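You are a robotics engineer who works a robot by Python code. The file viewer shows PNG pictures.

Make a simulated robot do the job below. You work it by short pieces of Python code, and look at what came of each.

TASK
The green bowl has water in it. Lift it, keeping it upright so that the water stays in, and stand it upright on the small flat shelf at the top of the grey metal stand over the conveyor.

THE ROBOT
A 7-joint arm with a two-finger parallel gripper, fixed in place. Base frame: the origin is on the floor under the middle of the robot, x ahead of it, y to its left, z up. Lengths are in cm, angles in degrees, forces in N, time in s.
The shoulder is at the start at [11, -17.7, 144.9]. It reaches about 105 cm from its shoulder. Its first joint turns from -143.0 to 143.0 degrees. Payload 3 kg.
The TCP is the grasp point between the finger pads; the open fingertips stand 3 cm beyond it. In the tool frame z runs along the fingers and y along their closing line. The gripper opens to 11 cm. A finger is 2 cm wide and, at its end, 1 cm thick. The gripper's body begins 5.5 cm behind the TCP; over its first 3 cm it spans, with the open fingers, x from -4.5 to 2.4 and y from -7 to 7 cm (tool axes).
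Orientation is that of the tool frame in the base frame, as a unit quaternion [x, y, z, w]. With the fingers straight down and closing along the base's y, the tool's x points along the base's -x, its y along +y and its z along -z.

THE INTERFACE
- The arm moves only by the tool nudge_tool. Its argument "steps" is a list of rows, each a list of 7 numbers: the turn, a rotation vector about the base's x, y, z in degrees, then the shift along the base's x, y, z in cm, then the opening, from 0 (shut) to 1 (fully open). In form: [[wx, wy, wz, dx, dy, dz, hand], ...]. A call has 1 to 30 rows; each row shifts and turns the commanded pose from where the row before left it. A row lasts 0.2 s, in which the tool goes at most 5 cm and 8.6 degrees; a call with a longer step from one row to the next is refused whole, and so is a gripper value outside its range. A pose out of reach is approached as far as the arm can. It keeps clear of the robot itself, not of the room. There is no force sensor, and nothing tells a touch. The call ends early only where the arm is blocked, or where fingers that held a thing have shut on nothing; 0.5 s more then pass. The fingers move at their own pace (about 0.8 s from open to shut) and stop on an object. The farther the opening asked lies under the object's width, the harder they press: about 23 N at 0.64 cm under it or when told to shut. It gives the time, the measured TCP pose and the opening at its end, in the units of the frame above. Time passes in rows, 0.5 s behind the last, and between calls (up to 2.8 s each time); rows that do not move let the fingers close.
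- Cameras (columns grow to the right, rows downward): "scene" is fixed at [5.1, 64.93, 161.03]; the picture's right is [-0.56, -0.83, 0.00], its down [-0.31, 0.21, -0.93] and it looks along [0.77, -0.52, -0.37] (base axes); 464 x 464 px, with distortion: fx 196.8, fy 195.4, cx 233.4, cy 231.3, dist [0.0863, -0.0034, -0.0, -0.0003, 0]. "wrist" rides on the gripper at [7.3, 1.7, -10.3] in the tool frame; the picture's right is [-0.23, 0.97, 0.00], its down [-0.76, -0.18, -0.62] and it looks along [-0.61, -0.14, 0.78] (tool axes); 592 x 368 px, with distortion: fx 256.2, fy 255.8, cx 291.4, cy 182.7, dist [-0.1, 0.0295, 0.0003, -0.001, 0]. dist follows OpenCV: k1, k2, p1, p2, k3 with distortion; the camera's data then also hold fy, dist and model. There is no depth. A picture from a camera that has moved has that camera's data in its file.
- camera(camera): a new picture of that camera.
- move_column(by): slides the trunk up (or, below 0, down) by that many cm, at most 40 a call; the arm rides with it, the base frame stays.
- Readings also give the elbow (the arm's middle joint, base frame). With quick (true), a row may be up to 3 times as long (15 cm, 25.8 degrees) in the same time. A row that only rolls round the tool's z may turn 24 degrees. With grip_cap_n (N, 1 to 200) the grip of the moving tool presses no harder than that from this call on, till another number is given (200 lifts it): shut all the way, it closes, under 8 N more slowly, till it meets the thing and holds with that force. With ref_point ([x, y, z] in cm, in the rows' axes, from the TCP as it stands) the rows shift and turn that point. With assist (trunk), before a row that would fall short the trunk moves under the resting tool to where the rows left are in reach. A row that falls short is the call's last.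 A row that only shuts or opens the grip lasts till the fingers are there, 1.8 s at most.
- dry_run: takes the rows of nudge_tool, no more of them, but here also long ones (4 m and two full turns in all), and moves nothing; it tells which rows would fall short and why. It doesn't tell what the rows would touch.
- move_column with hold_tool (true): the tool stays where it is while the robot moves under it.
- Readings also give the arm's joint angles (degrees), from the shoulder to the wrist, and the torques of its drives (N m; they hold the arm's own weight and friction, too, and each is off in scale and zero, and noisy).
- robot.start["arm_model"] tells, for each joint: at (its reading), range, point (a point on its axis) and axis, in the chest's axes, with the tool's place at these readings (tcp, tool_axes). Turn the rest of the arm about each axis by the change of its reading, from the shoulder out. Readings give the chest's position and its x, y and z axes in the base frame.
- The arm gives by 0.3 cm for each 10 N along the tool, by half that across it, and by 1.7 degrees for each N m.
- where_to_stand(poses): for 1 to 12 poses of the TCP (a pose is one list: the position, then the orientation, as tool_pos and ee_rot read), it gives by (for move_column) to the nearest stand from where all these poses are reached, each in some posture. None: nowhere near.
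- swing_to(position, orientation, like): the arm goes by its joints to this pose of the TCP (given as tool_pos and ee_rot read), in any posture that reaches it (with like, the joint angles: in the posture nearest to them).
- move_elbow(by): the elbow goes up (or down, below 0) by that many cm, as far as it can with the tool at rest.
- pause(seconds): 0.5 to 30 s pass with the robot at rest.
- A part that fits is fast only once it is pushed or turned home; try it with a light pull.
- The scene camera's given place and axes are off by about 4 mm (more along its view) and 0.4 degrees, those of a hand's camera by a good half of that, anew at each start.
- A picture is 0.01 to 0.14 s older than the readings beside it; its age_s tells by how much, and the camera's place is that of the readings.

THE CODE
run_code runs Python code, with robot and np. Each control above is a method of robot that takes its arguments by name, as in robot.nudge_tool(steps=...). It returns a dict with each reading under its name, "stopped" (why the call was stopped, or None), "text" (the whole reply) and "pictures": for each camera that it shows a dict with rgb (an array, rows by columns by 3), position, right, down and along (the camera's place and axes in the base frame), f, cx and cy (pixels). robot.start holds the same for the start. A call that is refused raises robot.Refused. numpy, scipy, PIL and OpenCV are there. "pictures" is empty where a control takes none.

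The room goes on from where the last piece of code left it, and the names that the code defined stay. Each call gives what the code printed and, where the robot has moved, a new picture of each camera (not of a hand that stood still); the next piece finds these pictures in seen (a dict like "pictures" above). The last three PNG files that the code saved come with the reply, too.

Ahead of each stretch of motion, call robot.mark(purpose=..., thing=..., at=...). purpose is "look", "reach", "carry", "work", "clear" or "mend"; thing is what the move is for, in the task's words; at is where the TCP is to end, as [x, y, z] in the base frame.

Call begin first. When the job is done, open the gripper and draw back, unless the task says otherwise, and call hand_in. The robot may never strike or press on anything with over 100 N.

Request:
begin()

```text
The code runs in /workdir/runs/start0.
t: 0.0
tool_pos: [66.08, -36.55, 120.6]
ee_rot: [0.0, 1.0, 0.0, -0.001]
grip_width: 11.01
joint angles: [77.1, 37.4, -35.6, 5.8, 24.0, -39.4, 4.7]
joint torques: [-0.1, 10.42, 5.81, 3.73, -0.02, -0.09, 0.02]
elbow: [44.7, -38.13, 140.83]
trunk travel left (down, up): [-75.6, 13.4]
chest position: [0.27, -0.38, 136.45]
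chest axes: [[1.0, 0.0, -0.0018], [0.0, 1.0, 0.0024], [0.0018, -0.0024, 1.0]]
at 0 s; pictures: scene, wrist
```

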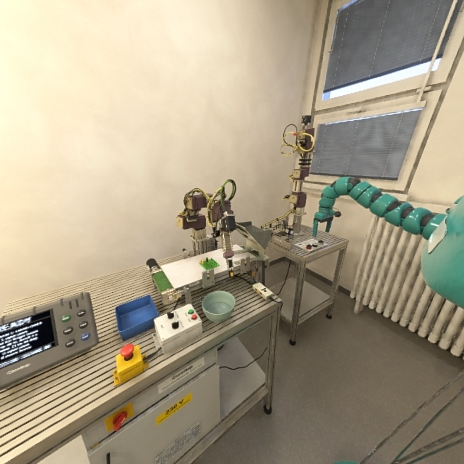

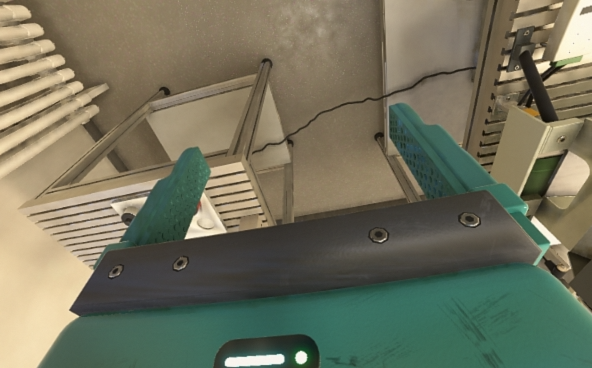

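```python
from PIL import Image
import cv2
s=robot.start
print(s.keys())
for k,v in s.items():
    if k!='pictures': print(k,v)
for c,p in s['pictures'].items():
    print(c,{k:v for k,v in p.items() if k!='rgb'})
im=s['pictures']['scene']['rgb']
def crop(im,x0,y0,x1,y1,k,name):
    a=cv2.resize(im[y0:y1,x0:x1],None,fx=k,fy=k,interpolation=cv2.INTER_CUBIC)
    Image.fromarray(a).save(name)
crop(im,130,160,310,350,6,'a.png')
crop(im,190,190,290,290,10,'b.png')
```

```text
dict_keys(['stopped', 'text', 't', 'tool_pos', 'ee_rot', 'grip_width', 'joint angles', 'joint torques', 'elbow', 'trunk travel left (down, up)', 'chest position', 'chest axes', 'pictures', 'arm_model'])
stopped None
text t: 0.0
tool_pos: [66.08, -36.55, 120.6]
ee_rot: [0.0, 1.0, 0.0, -0.001]
grip_width: 11.01
joint angles: [77.1, 37.4, -35.6, 5.8, 24.0, -39.4, 4.7]
joint torques: [-0.1, 10.42, 5.81, 3.73, -0.02, -0.09, 0.02]
elbow: [44.7, -38.13, 140.83]
trunk travel left (down, up): [-75.6, 13.4]
chest position: [0.27, -0.38, 136.45]
chest axes: [[1.0, 0.0, -0.0018], [0.0, 1.0, 0.0024], [0.0018, -0.0024, 1.0]]
t 0.0
tool_pos [66.08, -36.55, 120.6]
ee_rot [0.0, 1.0, 0.0, -0.001]
grip_width 11.01
joint angles [77.1, 37.4, -35.6, 5.8, 24.0, -39.4, 4.7]
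joint torques [-0.1, 10.42, 5.81, 3.73, -0.02, -0.09, 0.02]
elbow [44.7, -38.13, 140.83]
trunk travel left (down, up) [-75.6, 13.4]
chest position [0.27, -0.38, 136.45]
chest axes [[1.0, 0.0, -0.0018], [0.0, 1.0, 0.0024], [0.0018, -0.0024, 1.0]]
arm_model {'at': [77.09, 37.42, -35.63, 5.78, 23.98, -39.45, 4.71], 'range': [[-141.0, 141.0], [-24.0, 37.0], [-36.0, 36.0], [-17.0, 37.0], [-164.0, 164.0], [-39.0, 39.0], [-172.0, 172.0]], 'point': [[10.74, -17.37, 8.57], [13.06, -27.39, -6.78], [19.19, -37.19, -2.27], [44.18, -37.73, 4.51], [49.88, -37.25, 7.61], [65.57, -35.97, 4.17], [65.59, -35.99, -1.83]], 'axis': [[0.0018, -0.0024, -1.0], [-2.9242, -0.6703, -0.0036], [0.1727, -0.7432, -1.8487], [-0.4721, -3.7004, 1.4435], [0.876, 0.0742, 0.4767], [0.2467, -2.9898, 0.0121], [0.0026, -0.0038, -1.0]], 'slides': [False, False, False, False, False, False, False], 'tcp': [65.62, -36.04, -15.33], 'tool_axes': [[-1.0, -0.0002, -0.0026], [-0.0002, 1.0, -0.0038], [0.0026, -0.0038, -1.0]]}
scene {'position': array([  5.1 ,  64.93, 161.03]), 'right': array([-0.5624, -0.8268,  0.    ]), 'down': array([-0.3072,  0.209 , -0.9284]), 'along': array([ 0.7676, -0.5222, -0.3715]), 'f': 196.8, 'cx': 233.4, 'cy': 231.3, 'fy': 195.4, 'dist': array([ 0.0863, -0.0034, -0.    , -0.0003,  0.    ]), 'model': 'radial', 'age_s': 0.094}
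wrist {'position': array([ 58.77, -34.94, 130.98]), 'right': array([ 2.273e-01,  9.738e-01, -8.000e-04]), 'down': array([ 0.7625, -0.1775,  0.6221]), 'along': array([ 0.6057, -0.142 , -0.783 ]), 'f': 256.2, 'cx': 291.4, 'cy': 182.7, 'fy': 255.8, 'dist': array([-0.1   ,  0.0295,  0.0003, -0.001 ,  0.    ]), 'model': 'radial', 'age_s': 0.098}
at 0 s; pictures: a.png, b.png
```

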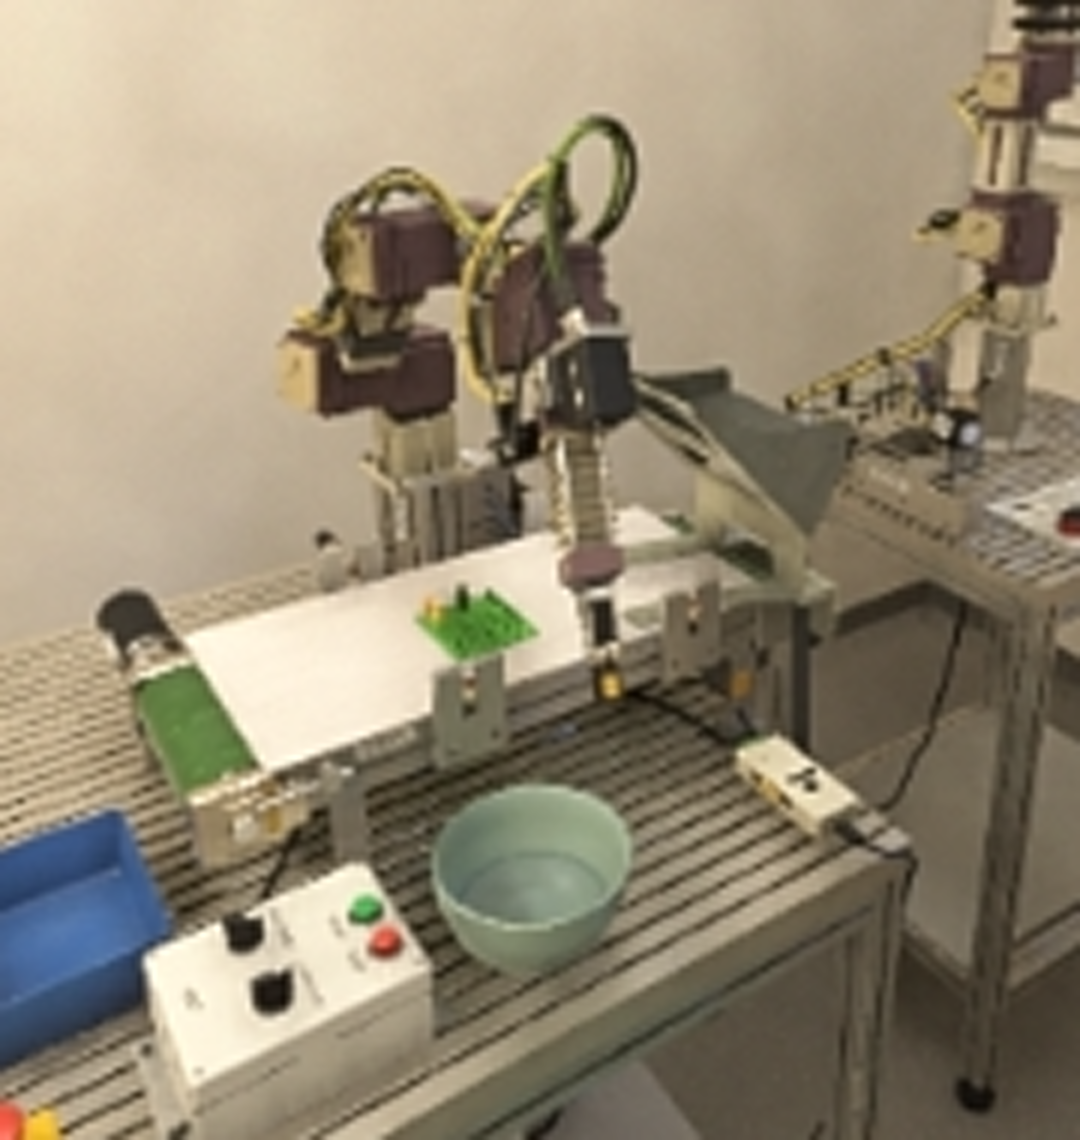

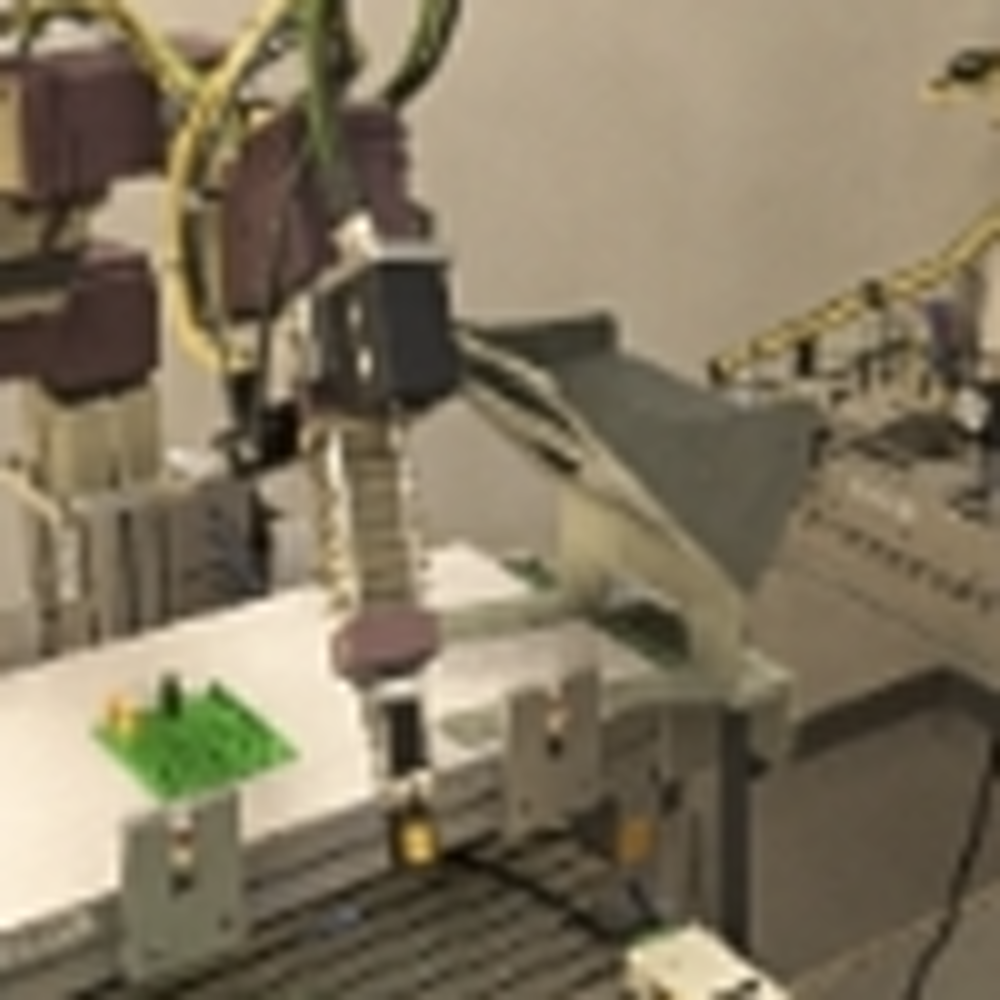

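```python
from scipy.spatial.transform import Rotation as Rot
def K(p): return np.array([[p['f'],0,p['cx']],[0,p['fy'],p['cy']],[0,0,1.]])
def Rm(p):
    R=np.array([p['right'],p['down'],p['along']]).T
    u,_,vt=np.linalg.svd(R); return u@vt
def ray(p,u,v):
    n=cv2.undistortPointsIter(np.array([[[u,v]]],float),K(p),np.array(p['dist'],float),None,None,(3,100,1e-9))[0,0]
    d=Rm(p)@np.array([n[0],n[1],1]); return d/np.linalg.norm(d)
def atz(p,u,v,z):
    d=ray(p,u,v); o=np.array(p['position']); return o+d*(z-o[2])/d[2]
def proj(p,P):
    P=np.atleast_2d(np.array(P,float)); Q=(P-np.array(p['position']))@Rm(p)
    return cv2.projectPoints(Q,np.zeros(3),np.zeros(3),K(p),np.array(p['dist'],float))[0][:,0]
def tri(obs):
    A=np.zeros((3,3));b=np.zeros(3)
    for p,u,v in obs:
        d=ray(p,u,v);M=np.eye(3)-np.outer(d,d);A+=M;b+=M@np.array(p['position'])
    X=np.linalg.solve(A,b)
    return X,[np.round(proj(p,X)[0]-[u,v],1) for p,u,v in obs]
def avg(cam,n=8):
    ps=[robot.camera(camera=cam)['pictures'][cam] for i in range(n)]
    p=dict(ps[-1]);p['rgb']=np.mean([q['rgb'].astype(float) for q in ps],0).round().astype(np.uint8)
    print('std',np.mean(np.std([q['rgb'].astype(float) for q in ps],0)))
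    return p
S0=avg('scene');W0=avg('wrist')
def crop(im,x0,y0,x1,y1,k,name,step=10,pts=None):
    a=cv2.resize(im[y0:y1,x0:x1],None,fx=k,fy=k,interpolation=cv2.INTER_LANCZOS4).copy()
    for x in range((x0//step+1)*step,x1,step):
        X=int((x-x0+.5)*k);cv2.line(a,(X,0),(X,8),(255,0,0),1);cv2.putText(a,str(x),(X-12,20),0,.4,(255,0,0),1)
    for y in range((y0//step+1)*step,y1,step):
        Y=int((y-y0+.5)*k);cv2.line(a,(0,Y),(8,Y),(255,0,0),1);cv2.putText(a,str(y),(10,Y+4),0,.4,(255,0,0),1)
    if pts is not None:
        for u,v in pts:
            cv2.circle(a,(int((u-x0+.5)*k),int((v-y0+.5)*k)),2,(255,0,255),-1)
    Image.fromarray(a).save(name)
crop(S0['rgb'],215,205,285,285,14,'a.png',5)
crop(W0['rgb'],440,0,592,300,4,'b.png',20)
crop(S0['rgb'],190,280,250,335,16,'c.png',5)
print(robot.camera(camera='scene')['text'])
```

```text
std 0.6933329803619958
std 5.164266023657811
taken
at 0 s; pictures: a.png, b.png, c.png
```

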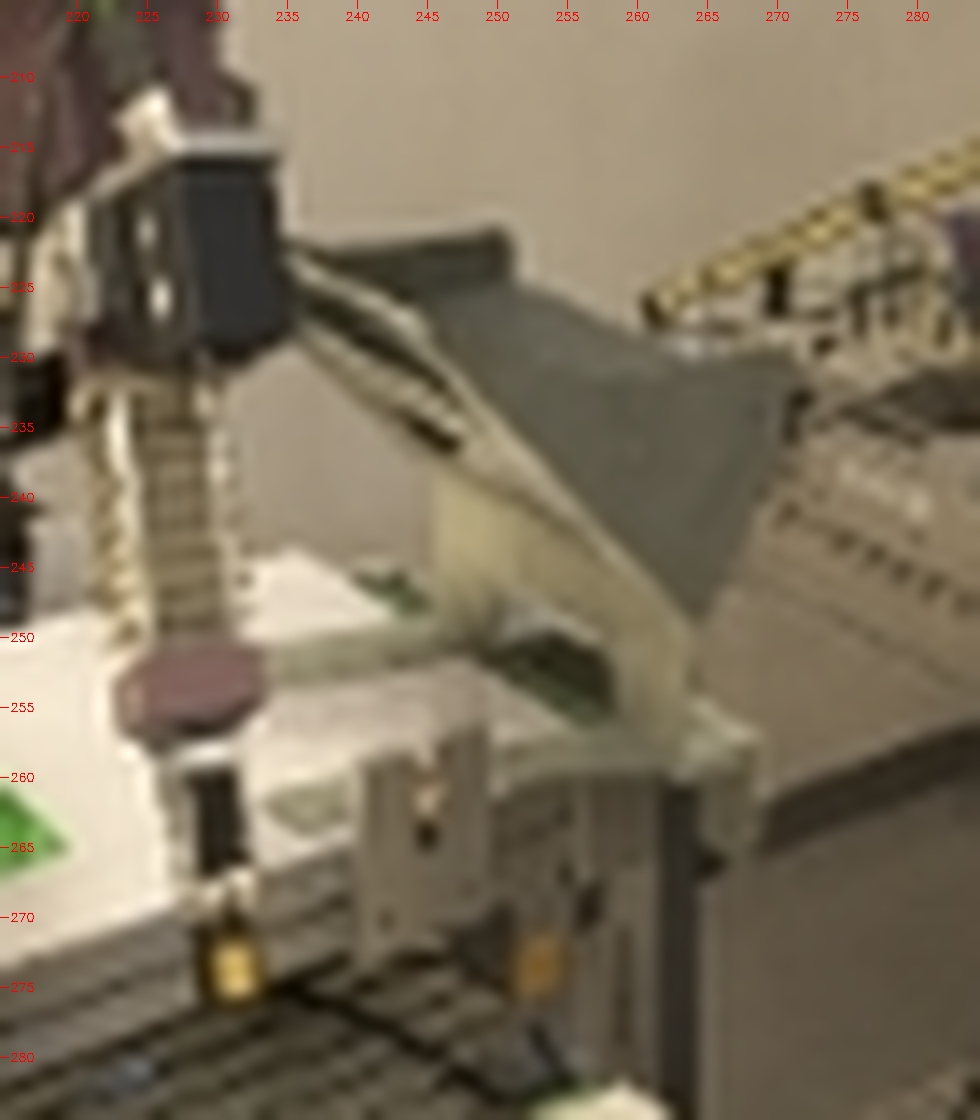

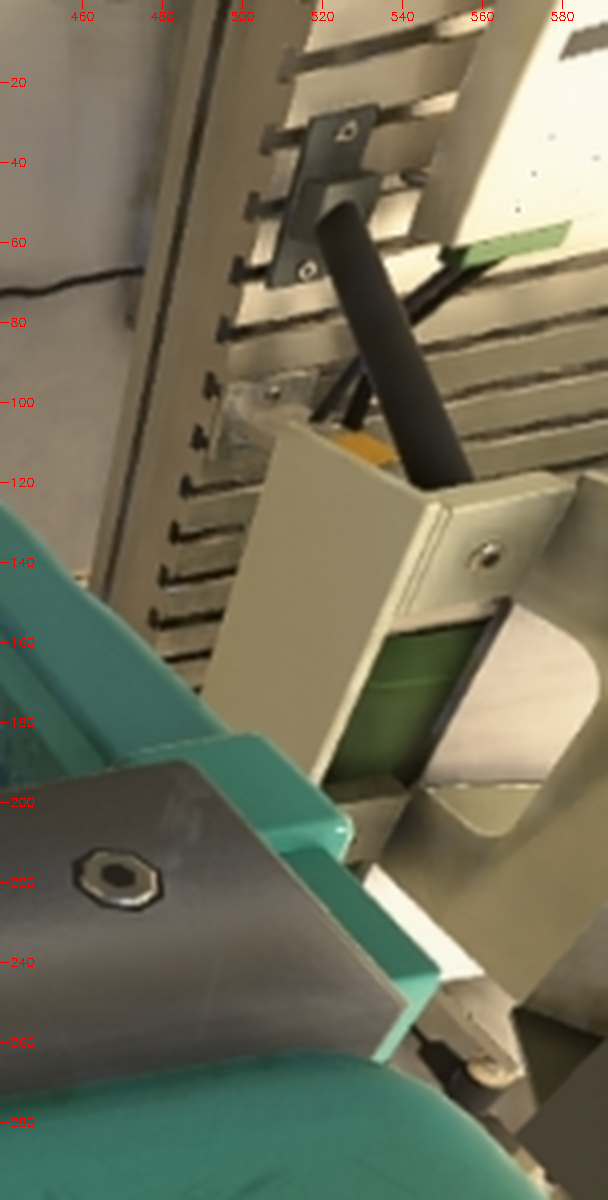

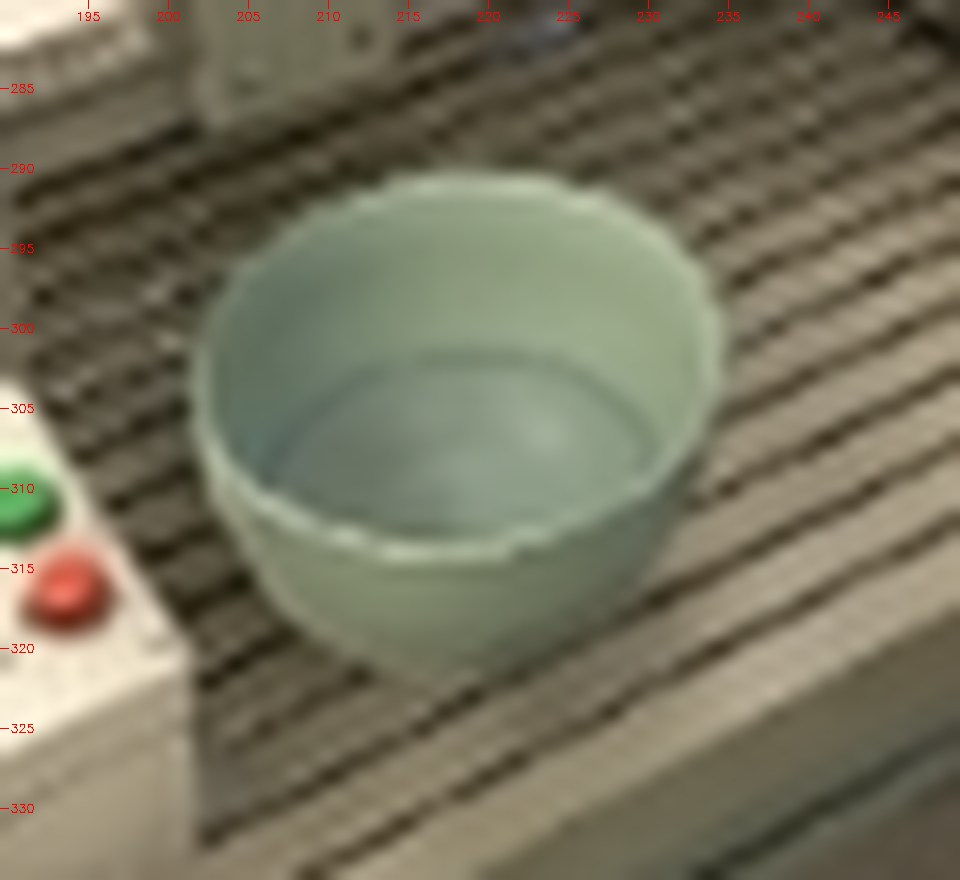

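```python
crop(S0['rgb'],240,250,300,315,15,'a.png',5)
print('box corner',tri([(S0,259.5,282.5),(W0,552,61)]))
print('bracket corner',tri([(S0,268.5,257.5),(W0,547,124)]))
for z in (80,85,90,95):
    print(z,'rim',atz(S0,218,302,z),atz(S0,201.5,303,z),atz(S0,234.6,301,z),'table corner',atz(S0,282,302,z))
for z in (100,105,110,115,120):
    print(z,[atz(S0,*uv,z).round(1) for uv in [(251,221),(236,222),(245,227),(271,231),(264,248)]])
```

```text
box corner (array([74.20624914,  0.48751651, 92.67849811]), [array([-0.6, -0.7]), array([-1.4, -3.2])])
bracket corner (array([ 76.94497941,  -8.27458325, 104.63459581]), [array([-0.3, -0.5]), array([-1.2, -2.5])])
80 rim [85.85632329 20.76418647 80.        ] [90.56015625 28.93686567 80.        ] [81.1011708  12.37907742 80.        ] table corner [65.26891408 -9.93545066 80.        ]
85 rim [80.87321066 23.48946189 85.        ] [85.28679106 31.1578415  85.        ] [76.41147743 15.62176053 85.        ] table corner [61.55615868 -5.31583752 85.        ]
90 rim [75.89009803 26.21473732 90.        ] [80.01342587 33.37881733 90.        ] [71.72178405 18.86444365 90.        ] table corner [57.84340327 -0.69622437 90.        ]
95 rim [70.9069854  28.94001274 95.        ] [74.74006068 35.59979317 95.        ] [67.03209068 22.10712677 95.        ] table corner [54.13064787  3.92338878 95.        ]
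100 [array([143.9, -49.9, 100. ]), array([149.6, -36.3, 100. ]), array([133.9, -35.1, 100. ]), array([114.1, -47.2, 100. ]), array([ 93.7, -20.7, 100. ])]
105 [array([132.5, -40.5, 105. ]), array([137.7, -28. , 105. ]), array([123.4, -26.9, 105. ]), array([105.2, -38. , 105. ]), array([ 86.4, -13.7, 105. ])]
110 [array([121.1, -31.1, 110. ]), array([125.9, -19.7, 110. ]), array([112.8, -18.7, 110. ]), array([ 96.2, -28.8, 110. ]), array([ 79.2,  -6.7, 110. ])]
115 [array([109.8, -21.7, 115. ]), array([114. , -11.4, 115. ]), array([102.3, -10.5, 115. ]), array([ 87.3, -19.6, 115. ]), array([ 71.9,   0.3, 115. ])]
120 [array([ 98.4, -12.3, 120. ]), array([102.2,  -3.1, 120. ]), array([ 91.7,  -2.3, 120. ]), array([ 78.4, -10.5, 120. ]), array([ 64.7,   7.3, 120. ])]
at 0 s; pictures: a.png
```

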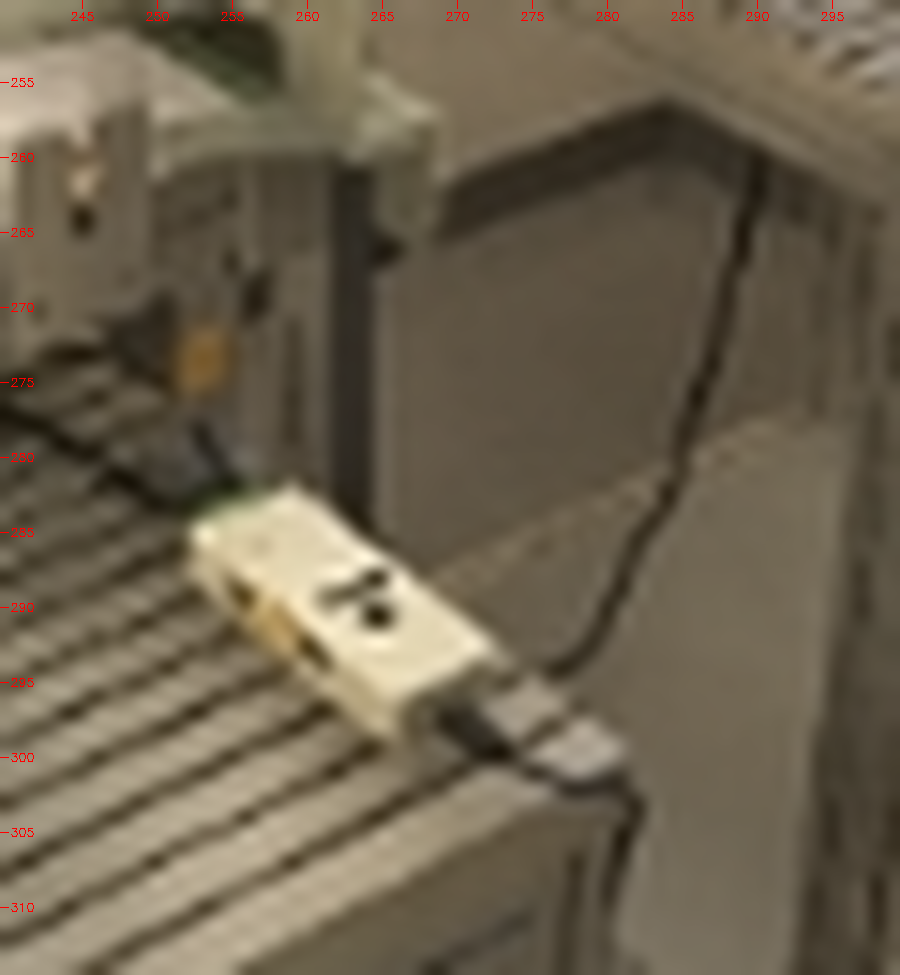

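```python
cur={'p':np.array(s['tool_pos']),'R':Rot.from_quat(s['ee_rot'])}
def rows_to(p0,R0,p1,R1,hand,n=None,vmax=4.0,wmax=6.5,ease=True,h0=None):
    p0=np.array(p0,float);p1=np.array(p1,float)
    w=(R1*R0.inv()).as_rotvec(degrees=True);d=p1-p0
    f=1.5 if ease else 1
    if n is None: n=max(1,int(np.ceil(f*max(np.linalg.norm(d)/vmax,np.linalg.norm(w)/wmax))))
    t=np.linspace(0,1,n+1); u=3*t**2-2*t**3 if ease else t
    hs=[hand]*n if h0 is None else list(h0+(hand-h0)*t[1:])
    return [list(map(float,np.r_[w*du,d*du,h])) for du,h in zip(np.diff(u),hs)]
Rdown=Rot.from_quat([0,1,0,0])
def Ry(a):return Rot.from_euler('y',a,degrees=True)
def Rx(a):return Rot.from_euler('x',a,degrees=True)
def Rz(a):return Rot.from_euler('z',a,degrees=True)
for p1,R1 in [([68,-18,136],Ry(-25)*Rdown),([70,-15,140],Ry(-20)*Rdown),([66,-18,132],Ry(-30)*Rdown)]:
    r=robot.dry_run(steps=rows_to(cur['p'],cur['R'],p1,R1,1))
    print(r['text'])
print(r.keys())
for name,p,R in [('near',[62,30,95],Ry(-18)*Rz(90)*Rdown),('near2',[62,30,95],Ry(-18)*Rz(-90)*Rdown),('right',[69,22,95],Rx(18)*Rdown),('pl near',[83,-10,125],Ry(-18)*Rz(-90)*Rdown),('pl right',[90,-18,125],Rx(18)*Rdown)]:
    print(name,robot.where_to_stand(poses=[list(map(float,np.r_[p,R.as_quat()]))])['text'])
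```

```text
would fall short: row 2, 3, 4, 5, 6, 7, 8, 9 (row 2: joint 2, 3, 6 at its end (1 is at the shoulder); short by 1.6 cm and 1.0 degrees; no clear posture reaches the last pose from here; it does with the tool turned by [-27.0, 0.0, -13.0] degrees about the base axes; with assist the robot looks for a place from which the rows are in reach)
would fall short: row 2, 3, 4, 5, 6, 7, 8, 9, 10 (row 2: joint 2, 3, 6 at its end (1 is at the shoulder); short by 2.0 cm and 1.0 degrees; no clear posture reaches the last pose from here; it does with the tool turned by [10.0, -11.0, 4.0] degrees about the base axes; with assist the robot looks for a place from which the rows are in reach)
would fall short: row 2, 3, 4, 5, 6, 7, 8 (row 2: joint 2, 3, 6 at its end (1 is at the shoulder); short by 1.8 cm and 3.0 degrees; no clear posture reaches the last pose from here; it does with the tool turned by [9.0, -11.0, 5.0] degrees about the base axes; with assist the robot looks for a place from which the rows are in reach)
dict_keys(['stopped', 'text', 'would fall short', 'pictures'])
near by: -10.0
near2 by: -10.0
right by: -20.0
pl near by: 0.0
pl right by: None
at 0 s; pictures: scene, wrist
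```

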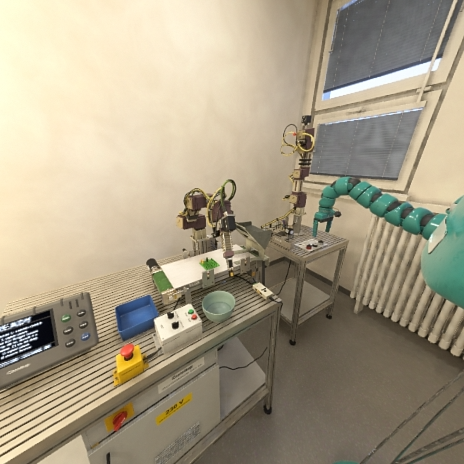

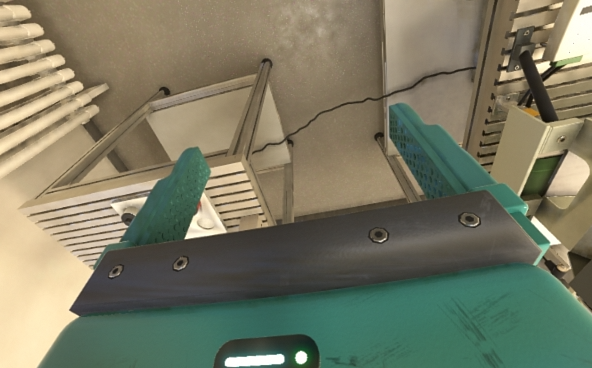

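```python
from scipy.optimize import least_squares
am=s['arm_model'];q0=np.array(am['at']);rng=np.array(am['range']);PT=np.array(am['point']);AX=np.array(am['axis'])
ch0=np.array(s['chest position']);CA=np.array(s['chest axes']).T
def fk(q,ch=ch0,full=False):
    R=np.eye(3);t=np.zeros(3);pts=[]
    for i in range(7):
        pts.append(ch+CA@(R@PT[i]+t))
        Ri=Rot.from_rotvec(AX[i]*np.radians(q[i]-q0[i])).as_matrix()
        t=t+R@(PT[i]-Ri@PT[i]);R=R@Ri
    p=ch+CA@(R@np.array(am['tcp'])+t);Rt=CA@R@np.array(am['tool_axes']).T
    return (p,Rot.from_matrix(Rt),np.array(pts)) if full else (p,Rot.from_matrix(Rt))
print(fk(q0,full=True)[0],fk(q0,full=True)[2].round(1))
print(fk(np.zeros(7),full=True)[0],fk(np.zeros(7),full=True)[2].round(1))
mid=rng.mean(1);half=(rng[:,1]-rng[:,0])/2
def ik(p,R,qi,ch=ch0,w=0.02):
    def f(q):
        a,b=fk(q,ch);return np.r_[a-p,(b*R.inv()).as_rotvec(degrees=True)*.5,w*((q-mid)/half)**3*10]
    r=least_squares(f,np.clip(qi,rng[:,0]+.01,rng[:,1]-.01),bounds=(rng[:,0],rng[:,1]),max_nfev=60)
    return r.x,np.linalg.norm(r.fun[:6])
def sols(p,R,ch=ch0,n=12):
    out=[];g=np.random.default_rng(0)
    for i in range(n):
        q,e=ik(np.array(p,float),R,q0 if i==0 else g.uniform(rng[:,0],rng[:,1]),ch)
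        if e<.5 and all(np.abs(q-o).max()>15 for o in out): out.append(q)
    return out
for name,p,R in [('near2',[62,30,95],Ry(-18)*Rz(-90)*Rdown),('pl near',[83,-10,125],Ry(-18)*Rz(-90)*Rdown)]:
    for dz in (13,0,-10,-20):
        print(name,dz,[o.round().astype(int).tolist() for o in sols(p,R,ch0+[0,0,dz],8)])
```

```text
[ 65.862406 -36.383208 120.915388] [[ 11.  -17.8 145. ]
 [ 13.3 -27.8 129.6]
 [ 19.5 -37.6 134.1]
 [ 44.5 -38.1 140.8]
 [ 50.2 -37.6 143.9]
 [ 65.8 -36.4 140.4]
 [ 65.9 -36.4 134.4]]
[ 14.65452333 -13.97374635  53.95830938] [[ 11.  -17.8 145. ]
 [ 21.3 -17.8 129.6]
 [ 21.3 -14.  117.8]
 [ 25.2 -14.   92.2]
 [ 25.2 -14.   85.7]
 [ 14.7 -14.   73.5]
 [ 14.7 -14.   67.5]]
near2 13 []
near2 0 [[-53, 25, 6, 5, -9, -26, 133], [-20, 22, -13, -4, 144, 14, -22]]
near2 -10 [[-61, 28, 12, 3, -9, -28, 128]]
near2 -20 [[-61, 32, 12, 3, -13, -32, 125]]
pl near 13 [[-18, 31, 11, 3, 0, -30, 86]]
pl near 0 [[-10, 35, 4, 4, -3, -34, 90]]
pl near -10 []
pl near -20 []
at 0 s; pictures: none, as the robot has not moved
```

```python
def wcam(p,R):
    M=R.as_matrix();M0=Rot.from_quat(s['ee_rot']).as_matrix();p00=np.array(s['tool_pos'])
    c=dict(W0);c.pop('rgb')
    c['position']=np.array(p)+M@M0.T@(W0['position']-p00)
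    for k in('right','down','along'):c[k]=M@M0.T@W0[k]
    return c
tg=[[85,-12,116],[100,-10,118],[78,-7,110]]
for p in ([70,-30,130],[70,-24,132],[74,-26,134],[68,-18,132],[66,-10,132],[62,0,128],[60,10,122],[58,22,112]):
  for tilt,yaw in((30,30),(45,30),(55,40),(65,45)):
    R=Ry(-tilt)*Rz(yaw)*Rdown
    print(p,tilt,yaw,[o.round().astype(int).tolist() for o in sols(p,R,ch0,5)],proj(wcam(p,R),tg).round().astype(int).tolist())
```

```text
[70, -30, 130] 30 30 [[52, 25, -30, 13, 164, 34, 147]] [[403, 152], [362, 199], [467, 99]]
[70, -30, 130] 45 30 [[-14, 23, 27, 14, -142, 30, 134], [48, 22, -29, 17, 160, 32, 138]] [[422, 116], [375, 156], [504, 61]]
[70, -30, 130] 55 40 [[46, 20, -29, 20, 159, 31, 123]] [[426, 114], [370, 140], [520, 78]]
[70, -30, 130] 65 45 [[44, 18, -29, 22, 161, 28, 113]] [[442, 106], [381, 121], [550, 82]]
[70, -24, 132] 30 30 [[45, 26, -29, 13, 164, 35, 152]] [[365, 128], [334, 182], [428, 73]]
[70, -24, 132] 45 30 [[-22, 24, 28, 15, -147, 31, 138], [41, 23, -29, 18, 157, 34, 143]] [[384, 88], [347, 137], [464, 27]]
[70, -24, 132] 55 40 [[39, 21, -29, 20, 155, 32, 128]] [[396, 78], [347, 116], [492, 33]]
[70, -24, 132] 65 45 [[37, 20, -29, 22, 156, 29, 117]] [[418, 64], [361, 93], [533, 28]]
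[74, -26, 134] 30 30 [] [[395, 104], [354, 167], [463, 43]]
[74, -26, 134] 45 30 [[45, 25, -29, 13, 164, 30, 149]] [[420, 63], [370, 123], [516, -10]]
[74, -26, 134] 55 40 [[-22, 24, 28, 13, -145, 26, 124], [43, 23, -28, 16, 161, 29, 134]] [[438, 61], [372, 107], [558, 5]]
[74, -26, 134] 65 45 [[41, 21, -28, 19, 160, 26, 123]] [[466, 53], [388, 88], [625, 0]]
[68, -18, 132] 30 30 [[36, 26, -29, 15, 159, 37, 154]] [[319, 124], [301, 178], [379, 68]]
[68, -18, 132] 45 30 [[-28, 23, 29, 16, -149, 32, 146], [34, 23, -29, 19, 151, 35, 144]] [[335, 80], [313, 131], [407, 19]]
[68, -18, 132] 55 40 [[32, 21, -29, 22, 148, 33, 128]] [[348, 59], [314, 103], [437, 11]]
[68, -18, 132] 65 45 [[29, 20, -29, 24, 149, 31, 117]] [[370, 37], [329, 75], [477, -5]]
[66, -10, 132] 30 30 [[27, 26, -29, 16, 153, 39, 158]] [[261, 117], [258, 172], [316, 60]]
[66, -10, 132] 45 30 [[25, 23, -29, 20, 143, 36, 146]] [[273, 70], [270, 123], [335, 6]]
[66, -10, 132] 55 40 [[22, 21, -29, 23, 140, 34, 129]] [[286, 34], [272, 86], [366, -22]]
[66, -10, 132] 65 45 [[18, 20, -28, 25, 141, 31, 119]] [[307, -1], [287, 51], [405, -54]]
[62, 0, 128] 30 30 [[14, 22, -30, 19, 137, 39, 156]] [[184, 137], [201, 187], [230, 82]]
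[62, 0, 128] 45 30 [[10, 20, -29, 23, 128, 36, 143]] [[193, 90], [213, 135], [240, 30]]
[62, 0, 128] 55 40 [[6, 19, -28, 26, 128, 33, 127]] [[197, 38], [211, 88], [258, -17]]
[62, 0, 128] 65 45 [[2, 17, -27, 27, 131, 29, 119]] [[211, -8], [223, 45], [283, -64]]
[60, 10, 122] 30 30 [[0, 19, -27, 19, 130, 36, 162]] [[101, 163], [141, 207], [139, 107]]
[60, 10, 122] 45 30 [[-5, 16, -27, 23, 123, 32, 152]] [[113, 117], [156, 155], [144, 60]]
[60, 10, 122] 55 40 [[-8, 15, -25, 25, 123, 28, 139]] [[105, 52], [147, 97], [146, -4]]
[60, 10, 122] 65 45 [[-11, 13, -24, 26, 125, 24, 133]] [[111, -3], [156, 48], [157, -62]]
[58, 22, 112] 30 30 [[-1, 13, -32, 12, 116, 27, -172]] [[-25, 218], [58, 248], [3, 163]]
[58, 22, 112] 45 30 [[-23, 37, -30, -16, -45, -13, 87], [7, 37, -36, -16, 123, 8, -91], [-83, 13, 32, 10, -164, 21, -167]] [[9, 168], [84, 191], [20, 119]]
[58, 22, 112] 55 40 [[-19, 36, -36, -17, -60, -16, 101], [-3, 36, -30, -17, 95, 11, -80], [-89, 10, 36, 9, -164, 17, -169], [-19, 11, -22, 20, 116, 22, 167]] [[-22, 87], [66, 123], [-8, 35]]
[58, 22, 112] 65 45 [[-2, 33, -31, -16, 87, 16, -80], [-20, 9, -21, 21, 112, 18, 164]] [[-28, 19], [70, 67], [-21, -39]]
at 0 s; pictures: none, as the robot has not moved
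```

```python
for tilt in (15,30,45):
  print('tilt',tilt)
  for z in (135,130,125,120,115,110,105,100,95,90):
    line=''
    for r_ in (52,56,60,64,68,72,76,80,84):
        R=Ry(-tilt)*Rz(60)*Rdown
        best=None
        for qi in ([0,30,0,3,0,-30,-60],[50,35,-30,3,10,-30,-60],[-40,30,30,3,0,-30,-60]):
            q,e=ik(np.array([11+r_,-17.7,z]),R,np.array(qi,float))
            if abs(q[4])<90 and (best is None or e<best[1]):best=(q,e)
            if best is not None and best[1]<.2:break
        line+=('%3d/%3d/%3d/%3d '%tuple(best[0][[1,2,3,5]]) if best is not None and best[1]<.3 else '       -        ')
    print(z,line)
```

```text
tilt 15
135        -               -               -               -               -               -               -               -               -        
130        -               -               -         36/ 21/  6/-38  36/ 11/  4/-37        -               -               -               -        
125        -         36/ 35/  8/-38  36/ 30/  6/-37  36/ 24/  5/-36  35/ 15/  3/-35  35/ -1/  3/-35        -               -               -        
120        -               -         36/ 32/  4/-33  34/ 26/  4/-33  34/ 18/  3/-33  34/  4/  2/-32        -               -               -        
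115        -               -         36/ 31/  0/-28  34/ 26/  1/-30  32/ 19/  2/-31  32/  6/  2/-30        -               -               -        
110        -         36/ 35/ -2/-24  36/ 26/ -4/-22  32/ 25/  0/-26  31/ 19/  1/-28  30/  7/  2/-29        -               -               -        
105  36/ 22/-14/-11  35/ 24/ -9/-16  33/ 24/ -5/-20  31/ 23/ -1/-23  29/ 18/  1/-26  29/  5/  1/-27        -               -               -        
100  33/ 26/-12/-11  32/ 24/ -9/-14  31/ 23/ -6/-18  29/ 21/ -2/-21  27/ 16/  0/-24  27/-10/  2/-25        -               -               -        
95  30/ 26/-11/-10  29/ 23/ -8/-13  28/ 21/ -5/-16  27/ 19/ -1/-20  26/ 12/  1/-23  24/ -5/  4/-26        -               -               -        
90  27/ 26/-10/-10  26/ 22/ -8/-12  25/ 19/ -4/-16  24/ 16/  0/-19  24/  5/  1/-21        -               -               -               -        
tilt 30
135        -               -               -         36/ 27/ 11/-38  36/ 21/  9/-37  36/ 12/  7/-36        -               -               -        
130        -               -         36/ 35/ 10/-37  35/ 31/ 10/-36  35/ 25/  9/-35  34/ 17/  7/-34  34/  3/  6/-33        -               -        
125        -               -               -         34/ 34/  8/-33  33/ 28/  8/-33  33/ 20/  7/-32  33/  9/  6/-32        -               -        
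120        -               -               -         35/ 35/  4/-28  33/ 30/  5/-30  31/ 23/  6/-30  31/ 13/  6/-30        -               -        
115        -               -               -         36/ 31/ -2/-21  32/ 29/  2/-25  30/ 23/  5/-28  29/ 14/  6/-28        -               -        
110        -               -         36/ 35/ -4/-17  35/ 25/ -6/-15  32/ 26/  0/-20  29/ 23/  3/-25  28/ 14/  5/-26        -               -        
105  36/ 29/-16/ -3  36/ 27/-13/ -6  34/ 25/-11/ -9  33/ 24/ -7/-13  30/ 24/ -2/-17  27/ 21/  2/-22  26/ 12/  5/-24        -               -        
100  33/-31/-16/  0  32/ 35/-11/ -8  31/ 28/-10/ -9  30/ 24/ -7/-11  28/ 22/ -2/-16  26/ 19/  2/-20  25/  9/  5/-22        -               -        
95        -               -         27/ 31/ -8/-10  27/ 23/ -6/-11  26/ 20/ -2/-15  25/ 14/  1/-17  23/ -9/  4/-20        -               -        
90        -               -         22/ 31/ -6/-12  24/ 23/ -4/-11  23/ 16/ -1/-13  22/  9/  2/-17        -               -               -        
tilt 45
135        -               -               -         36/ 35/ 11/-34  33/ 31/ 13/-35  33/ 24/ 12/-34  33/ 16/ 11/-33  33/  0/ 10/-32        -        
130        -               -               -               -         32/ 35/ 11/-32  31/ 28/ 12/-33  31/ 20/ 11/-31  31/  9/ 10/-30        -        
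125        -               -               -               -         35/ 35/  6/-26  29/ 31/ 10/-30  29/ 23/ 11/-30  30/ 13/ 10/-29        -        
120        -               -               -               -         36/ 35/  1/-20  31/ 31/  5/-24  27/ 25/ 10/-28  28/ 15/  9/-27        -        
115        -               -               -               -         36/ 26/ -7/-11  32/ 28/  0/-18  26/ 26/  8/-25  26/ 15/  9/-25        -        
110        -               -         35/ 29/-14/  0  35/ 34/ -9/ -8  34/ 27/ -7/ -9  31/ 25/ -2/-13  26/ 24/  5/-20  25/ 15/  9/-23        -        
105  35/ 31/-16/  4  33/ 31/-14/  2  29/ 30/-11/  3        -         30/ 31/ -6/-10  29/ 24/ -3/-12  25/ 22/  4/-18  24/ 12/  8/-21        -        
100  29/ 31/-14/  6  27/ 30/-12/  5  25/ 28/ -9/  4  24/ 24/ -8/  4  25/ 32/ -4/-12  29/ -5/ -7/ -4  24/ 19/  3/-15  22/  8/  8/-19        -        
95  23/ 30/-12/  8  22/ 27/-10/  6  21/ 25/ -8/  5  22/ 20/ -7/  4  20/ 31/ -1/-13  27/ -4/ -6/ -4  21/ 15/  5/-15  21/ -4/  8/-17        -        
90  18/ 27/ -9/  8  19/ 25/ -8/  6        -         23/ 12/ -7/  2  24/  3/ -7/  0  24/ -4/ -3/ -4  19/  8/  7/-15        -               -
at 0 s; pictures: none, as the robot has not moved
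```

```python
for p1,R1 in [([76,-26,131],Ry(-28)*Rz(35)*Rdown),([77,-24,132],Ry(-30)*Rz(30)*Rdown),([76,-22,132],Ry(-32)*Rz(30)*Rdown)]:
    r=robot.dry_run(steps=rows_to(cur['p'],cur['R'],p1,R1,1))
    print(r['text'],ik(np.array(p1,float),R1,q0)[0].round(),proj(wcam(p1,R1),tg).round().tolist())
```

```text
every row is in reach [ 66.  36. -35.  12.  16. -38. -17.] [[397.0, 127.0], [347.0, 188.0], [471.0, 70.0]]
every row is in reach [ 63.  36. -34.  12.  14. -38. -11.] [[396.0, 96.0], [351.0, 167.0], [474.0, 27.0]]
would fall short: row 3, 4, 5, 6, 8 (row 3: joint 2, 3, 6 at its end (1 is at the shoulder); short by 1.6 cm and 3.0 degrees; the last pose is in reach with the trunk moved by -5.0 cm; with assist the robot looks for a place from which the rows are in reach) [ 64.  37. -36.  13.  15. -38.  -8.] [[379.0, 91.0], [339.0, 161.0], [457.0, 21.0]]
at 0 s; pictures: scene, wrist
```

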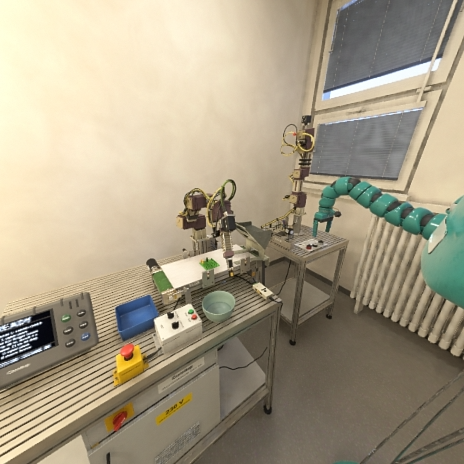

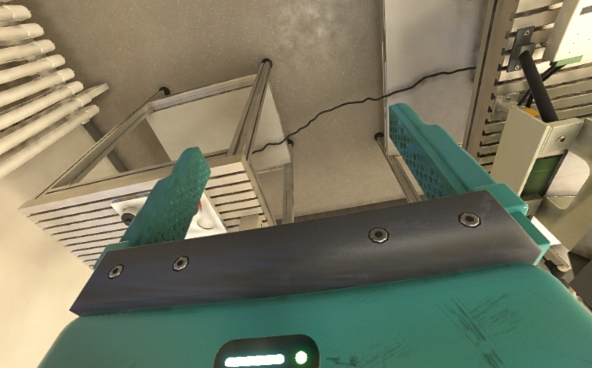

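```python
crop(W0['rgb'],490,200,592,368,6,'a.png',10)
for uv in [(271,231),(251,221),(251,225),(260,229.5)]:
    print(uv,tri([(S0,*uv),(W0,569,284)]))
for p1,R1 in [([76,-24,131],Ry(-28)*Rz(55)*Rdown),([77,-22,131],Ry(-30)*Rz(45)*Rdown),([77,-22,131],Rz(15)*Ry(-30)*Rz(30)*Rdown),([76,-22,130],Rz(20)*Ry(-32)*Rz(20)*Rdown)]:
    r=robot.dry_run(steps=rows_to(cur['p'],cur['R'],p1,R1,1))
    print(r['text'],ik(np.array(p1,float),R1,q0)[0].round(),proj(wcam(p1,R1),tg).round().tolist())
```

```text
(271, 231) (array([ 83.46636852, -15.13088695, 118.83883447]), [array([-0.5, -2.4]), array([ -8.2, -17.3])])
(251, 221) (array([ 93.30338446,  -8.94824053, 119.23429107]), [array([1. , 4.3]), array([15.9, 26.4])])
(251, 225) (array([ 93.2670517 ,  -8.62995181, 117.92537707]), [array([0.5, 2.4]), array([ 8. , 14.1])])
(260, 229.5) (array([ 88.73215627, -11.48253329, 117.76734592]), [array([-0.1, -0.6]), array([-2., -4.])])
would fall short: row 6, 8 (row 6: joint 2, 3, 6 at its end (1 is at the shoulder); short by 1.8 cm and 6.0 degrees; another posture of the arm reaches the last pose; with assist the robot looks for a place from which the rows are in reach) [ 65.  37. -35.  12.  16. -38. -35.] [[359.0, 145.0], [294.0, 190.0], [434.0, 115.0]]
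would fall short: row 5, 7 (row 5: joint 2, 3, 6 at its end (1 is at the shoulder); short by 2.3 cm and 6.0 degrees; another posture of the arm reaches the last pose; with assist the robot looks for a place from which the rows are in reach) [ 62.  36. -35.  12.  13. -38. -24.] [[369.0, 118.0], [311.0, 177.0], [451.0, 72.0]]
every row is in reach [ 63.  36. -33.  12.  21. -37. -24.] [[351.0, 104.0], [298.0, 166.0], [428.0, 52.0]]
would fall short: row 4, 6, 8 (row 4: joint 2, 3, 6 at its end (1 is at the shoulder); short by 2.2 cm and 6.0 degrees; another posture of the arm reaches the last pose; with assist the robot looks for a place from which the rows are in reach) [ 68.  35. -36.  12.  23. -36. -18.] [[344.0, 102.0], [299.0, 165.0], [417.0, 41.0]]
at 0 s; pictures: scene, wrist, a.png
```

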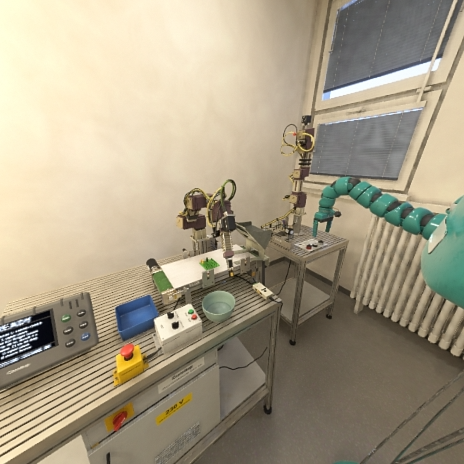

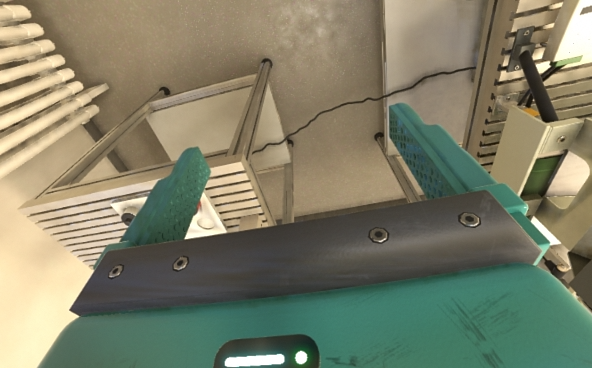

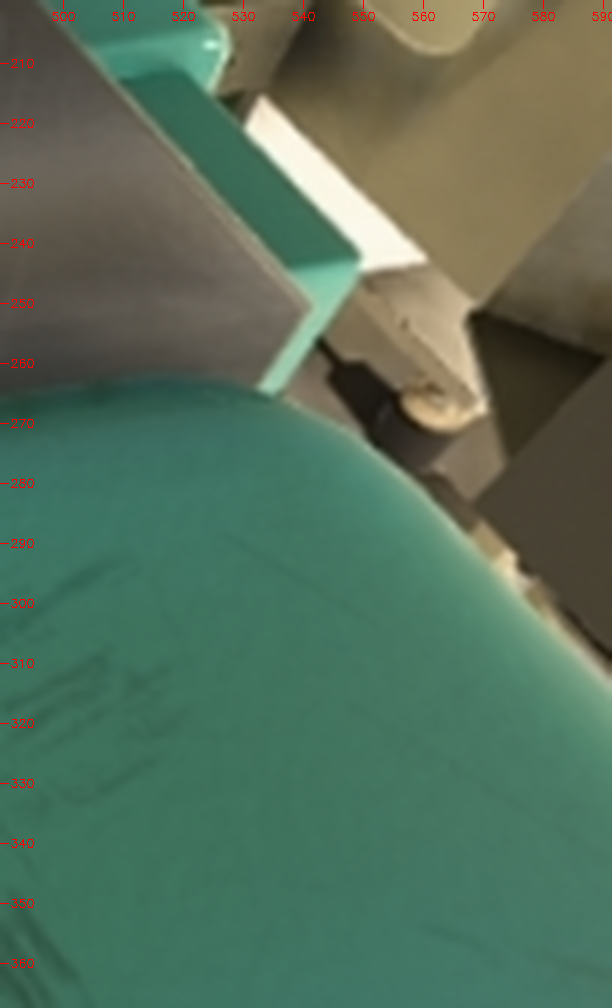

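```python
def go(rows,**kw):
    r=robot.nudge_tool(steps=rows,**kw)
    print(r['text'])
    if r['stopped'] is None and 'short' not in r['text']:
        for a in rows:
            cur['p']=cur['p']+np.array(a[3:6]);cur['R']=Rot.from_rotvec(a[:3],degrees=True)*cur['R']
    else:
        cur['p']=np.array(r['tool_pos']);cur['R']=Rot.from_quat(r['ee_rot'])
    cur['r']=r
    print('cmd',cur['p'].round(2),'err',(np.array(r['tool_pos'])-cur['p']).round(2),(Rot.from_quat(r['ee_rot'])*cur['R'].inv()).as_rotvec(degrees=True).round(2))
    return r
p1,R1=[77,-22,131],Rz(15)*Ry(-30)*Rz(30)*Rdown
robot.mark(purpose='look',thing='small flat shelf at the top of the grey metal stand',at=p1)
r=go(rows_to(cur['p'],cur['R'],p1,R1,1))
W1=avg('wrist');crop(W1['rgb'],0,0,592,368,2,'a.png',20)
```

```text
t: 3.1
tool_pos: [77.03, -22.0, 131.24]
ee_rot: [-0.37, 0.892, -0.032, 0.257]
grip_width: 11.01
joint angles: [61.5, 33.8, -34.0, 11.5, 14.3, -36.3, -27.8]
joint torques: [0.61, 15.76, 4.15, 3.32, -0.01, -0.16, 0.05]
elbow: [47.73, -30.58, 140.03]
joints allow a turn about the tool's z of: [200.0, -140.0]
trunk travel left (down, up): [-75.6, 13.4]
chest position: [0.38, -0.2, 136.42]
chest axes: [[1.0, -0.0004, -0.0026], [0.0004, 1.0, 0.0017], [0.0026, -0.0017, 1.0]]
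cmd [ 77. -22. 131.] err [0.03 0.   0.24] [0.19 0.02 0.11]
std 4.105630102356589
at 3 s; pictures: scene, wrist, a.png
```

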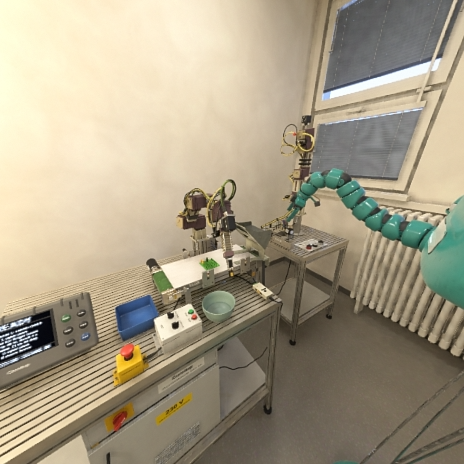

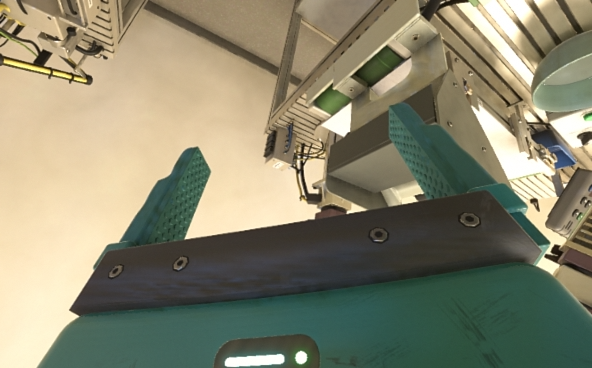

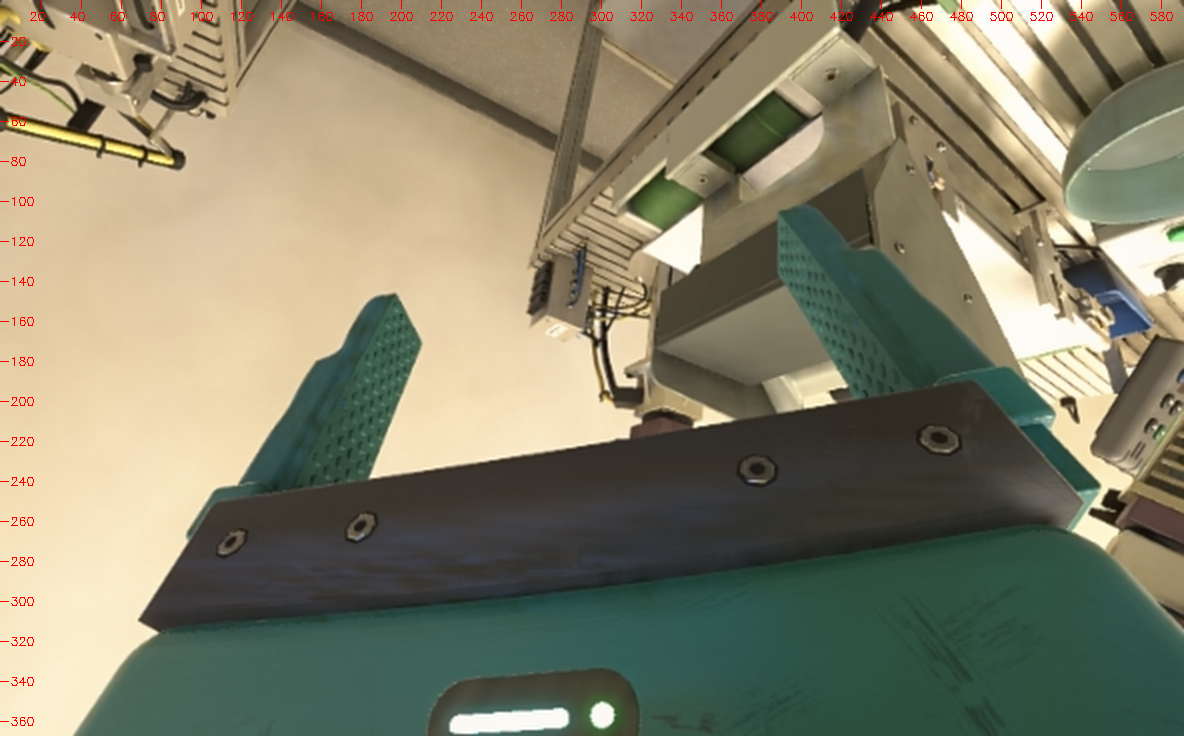

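```python
def virt(p,target,f=700,w=1000,h=900,name='v.png',pts=None):
    o=np.array(p['position']);a=np.array(target,float)-o;a/=np.linalg.norm(a)
    r_=np.cross(a,[0,0,1.]);r_/=np.linalg.norm(r_);d=np.cross(a,r_)
    U,V=np.meshgrid(np.arange(w),np.arange(h))
    D=a+((U-w/2)/f)[...,None]*r_+((V-h/2)/f)[...,None]*d
    uv=proj(p,o+D.reshape(-1,3)*30).reshape(h,w,2).astype(np.float32)
    im=cv2.remap(p['rgb'],uv[...,0],uv[...,1],cv2.INTER_CUBIC)
    v=dict(position=o,right=r_,down=d,along=a,f=f,fy=f,cx=w/2,cy=h/2,dist=np.zeros(5),rgb=im)
    crop(im,0,0,w,h,1,name,50,None if pts is None else proj(v,pts))
    return v
V1=virt(W1,[86,-4,113],f=1100,name='a.png')
crop(W1['rgb'],300,0,520,230,5,'b.png',10)
V0=virt(W0,[86,-8,110],f=1000,name='c.png')
print(W1['position'])
```

```text
[ 66.78 -27.17 136.38]
at 3 s; pictures: a.png, b.png, c.png
```

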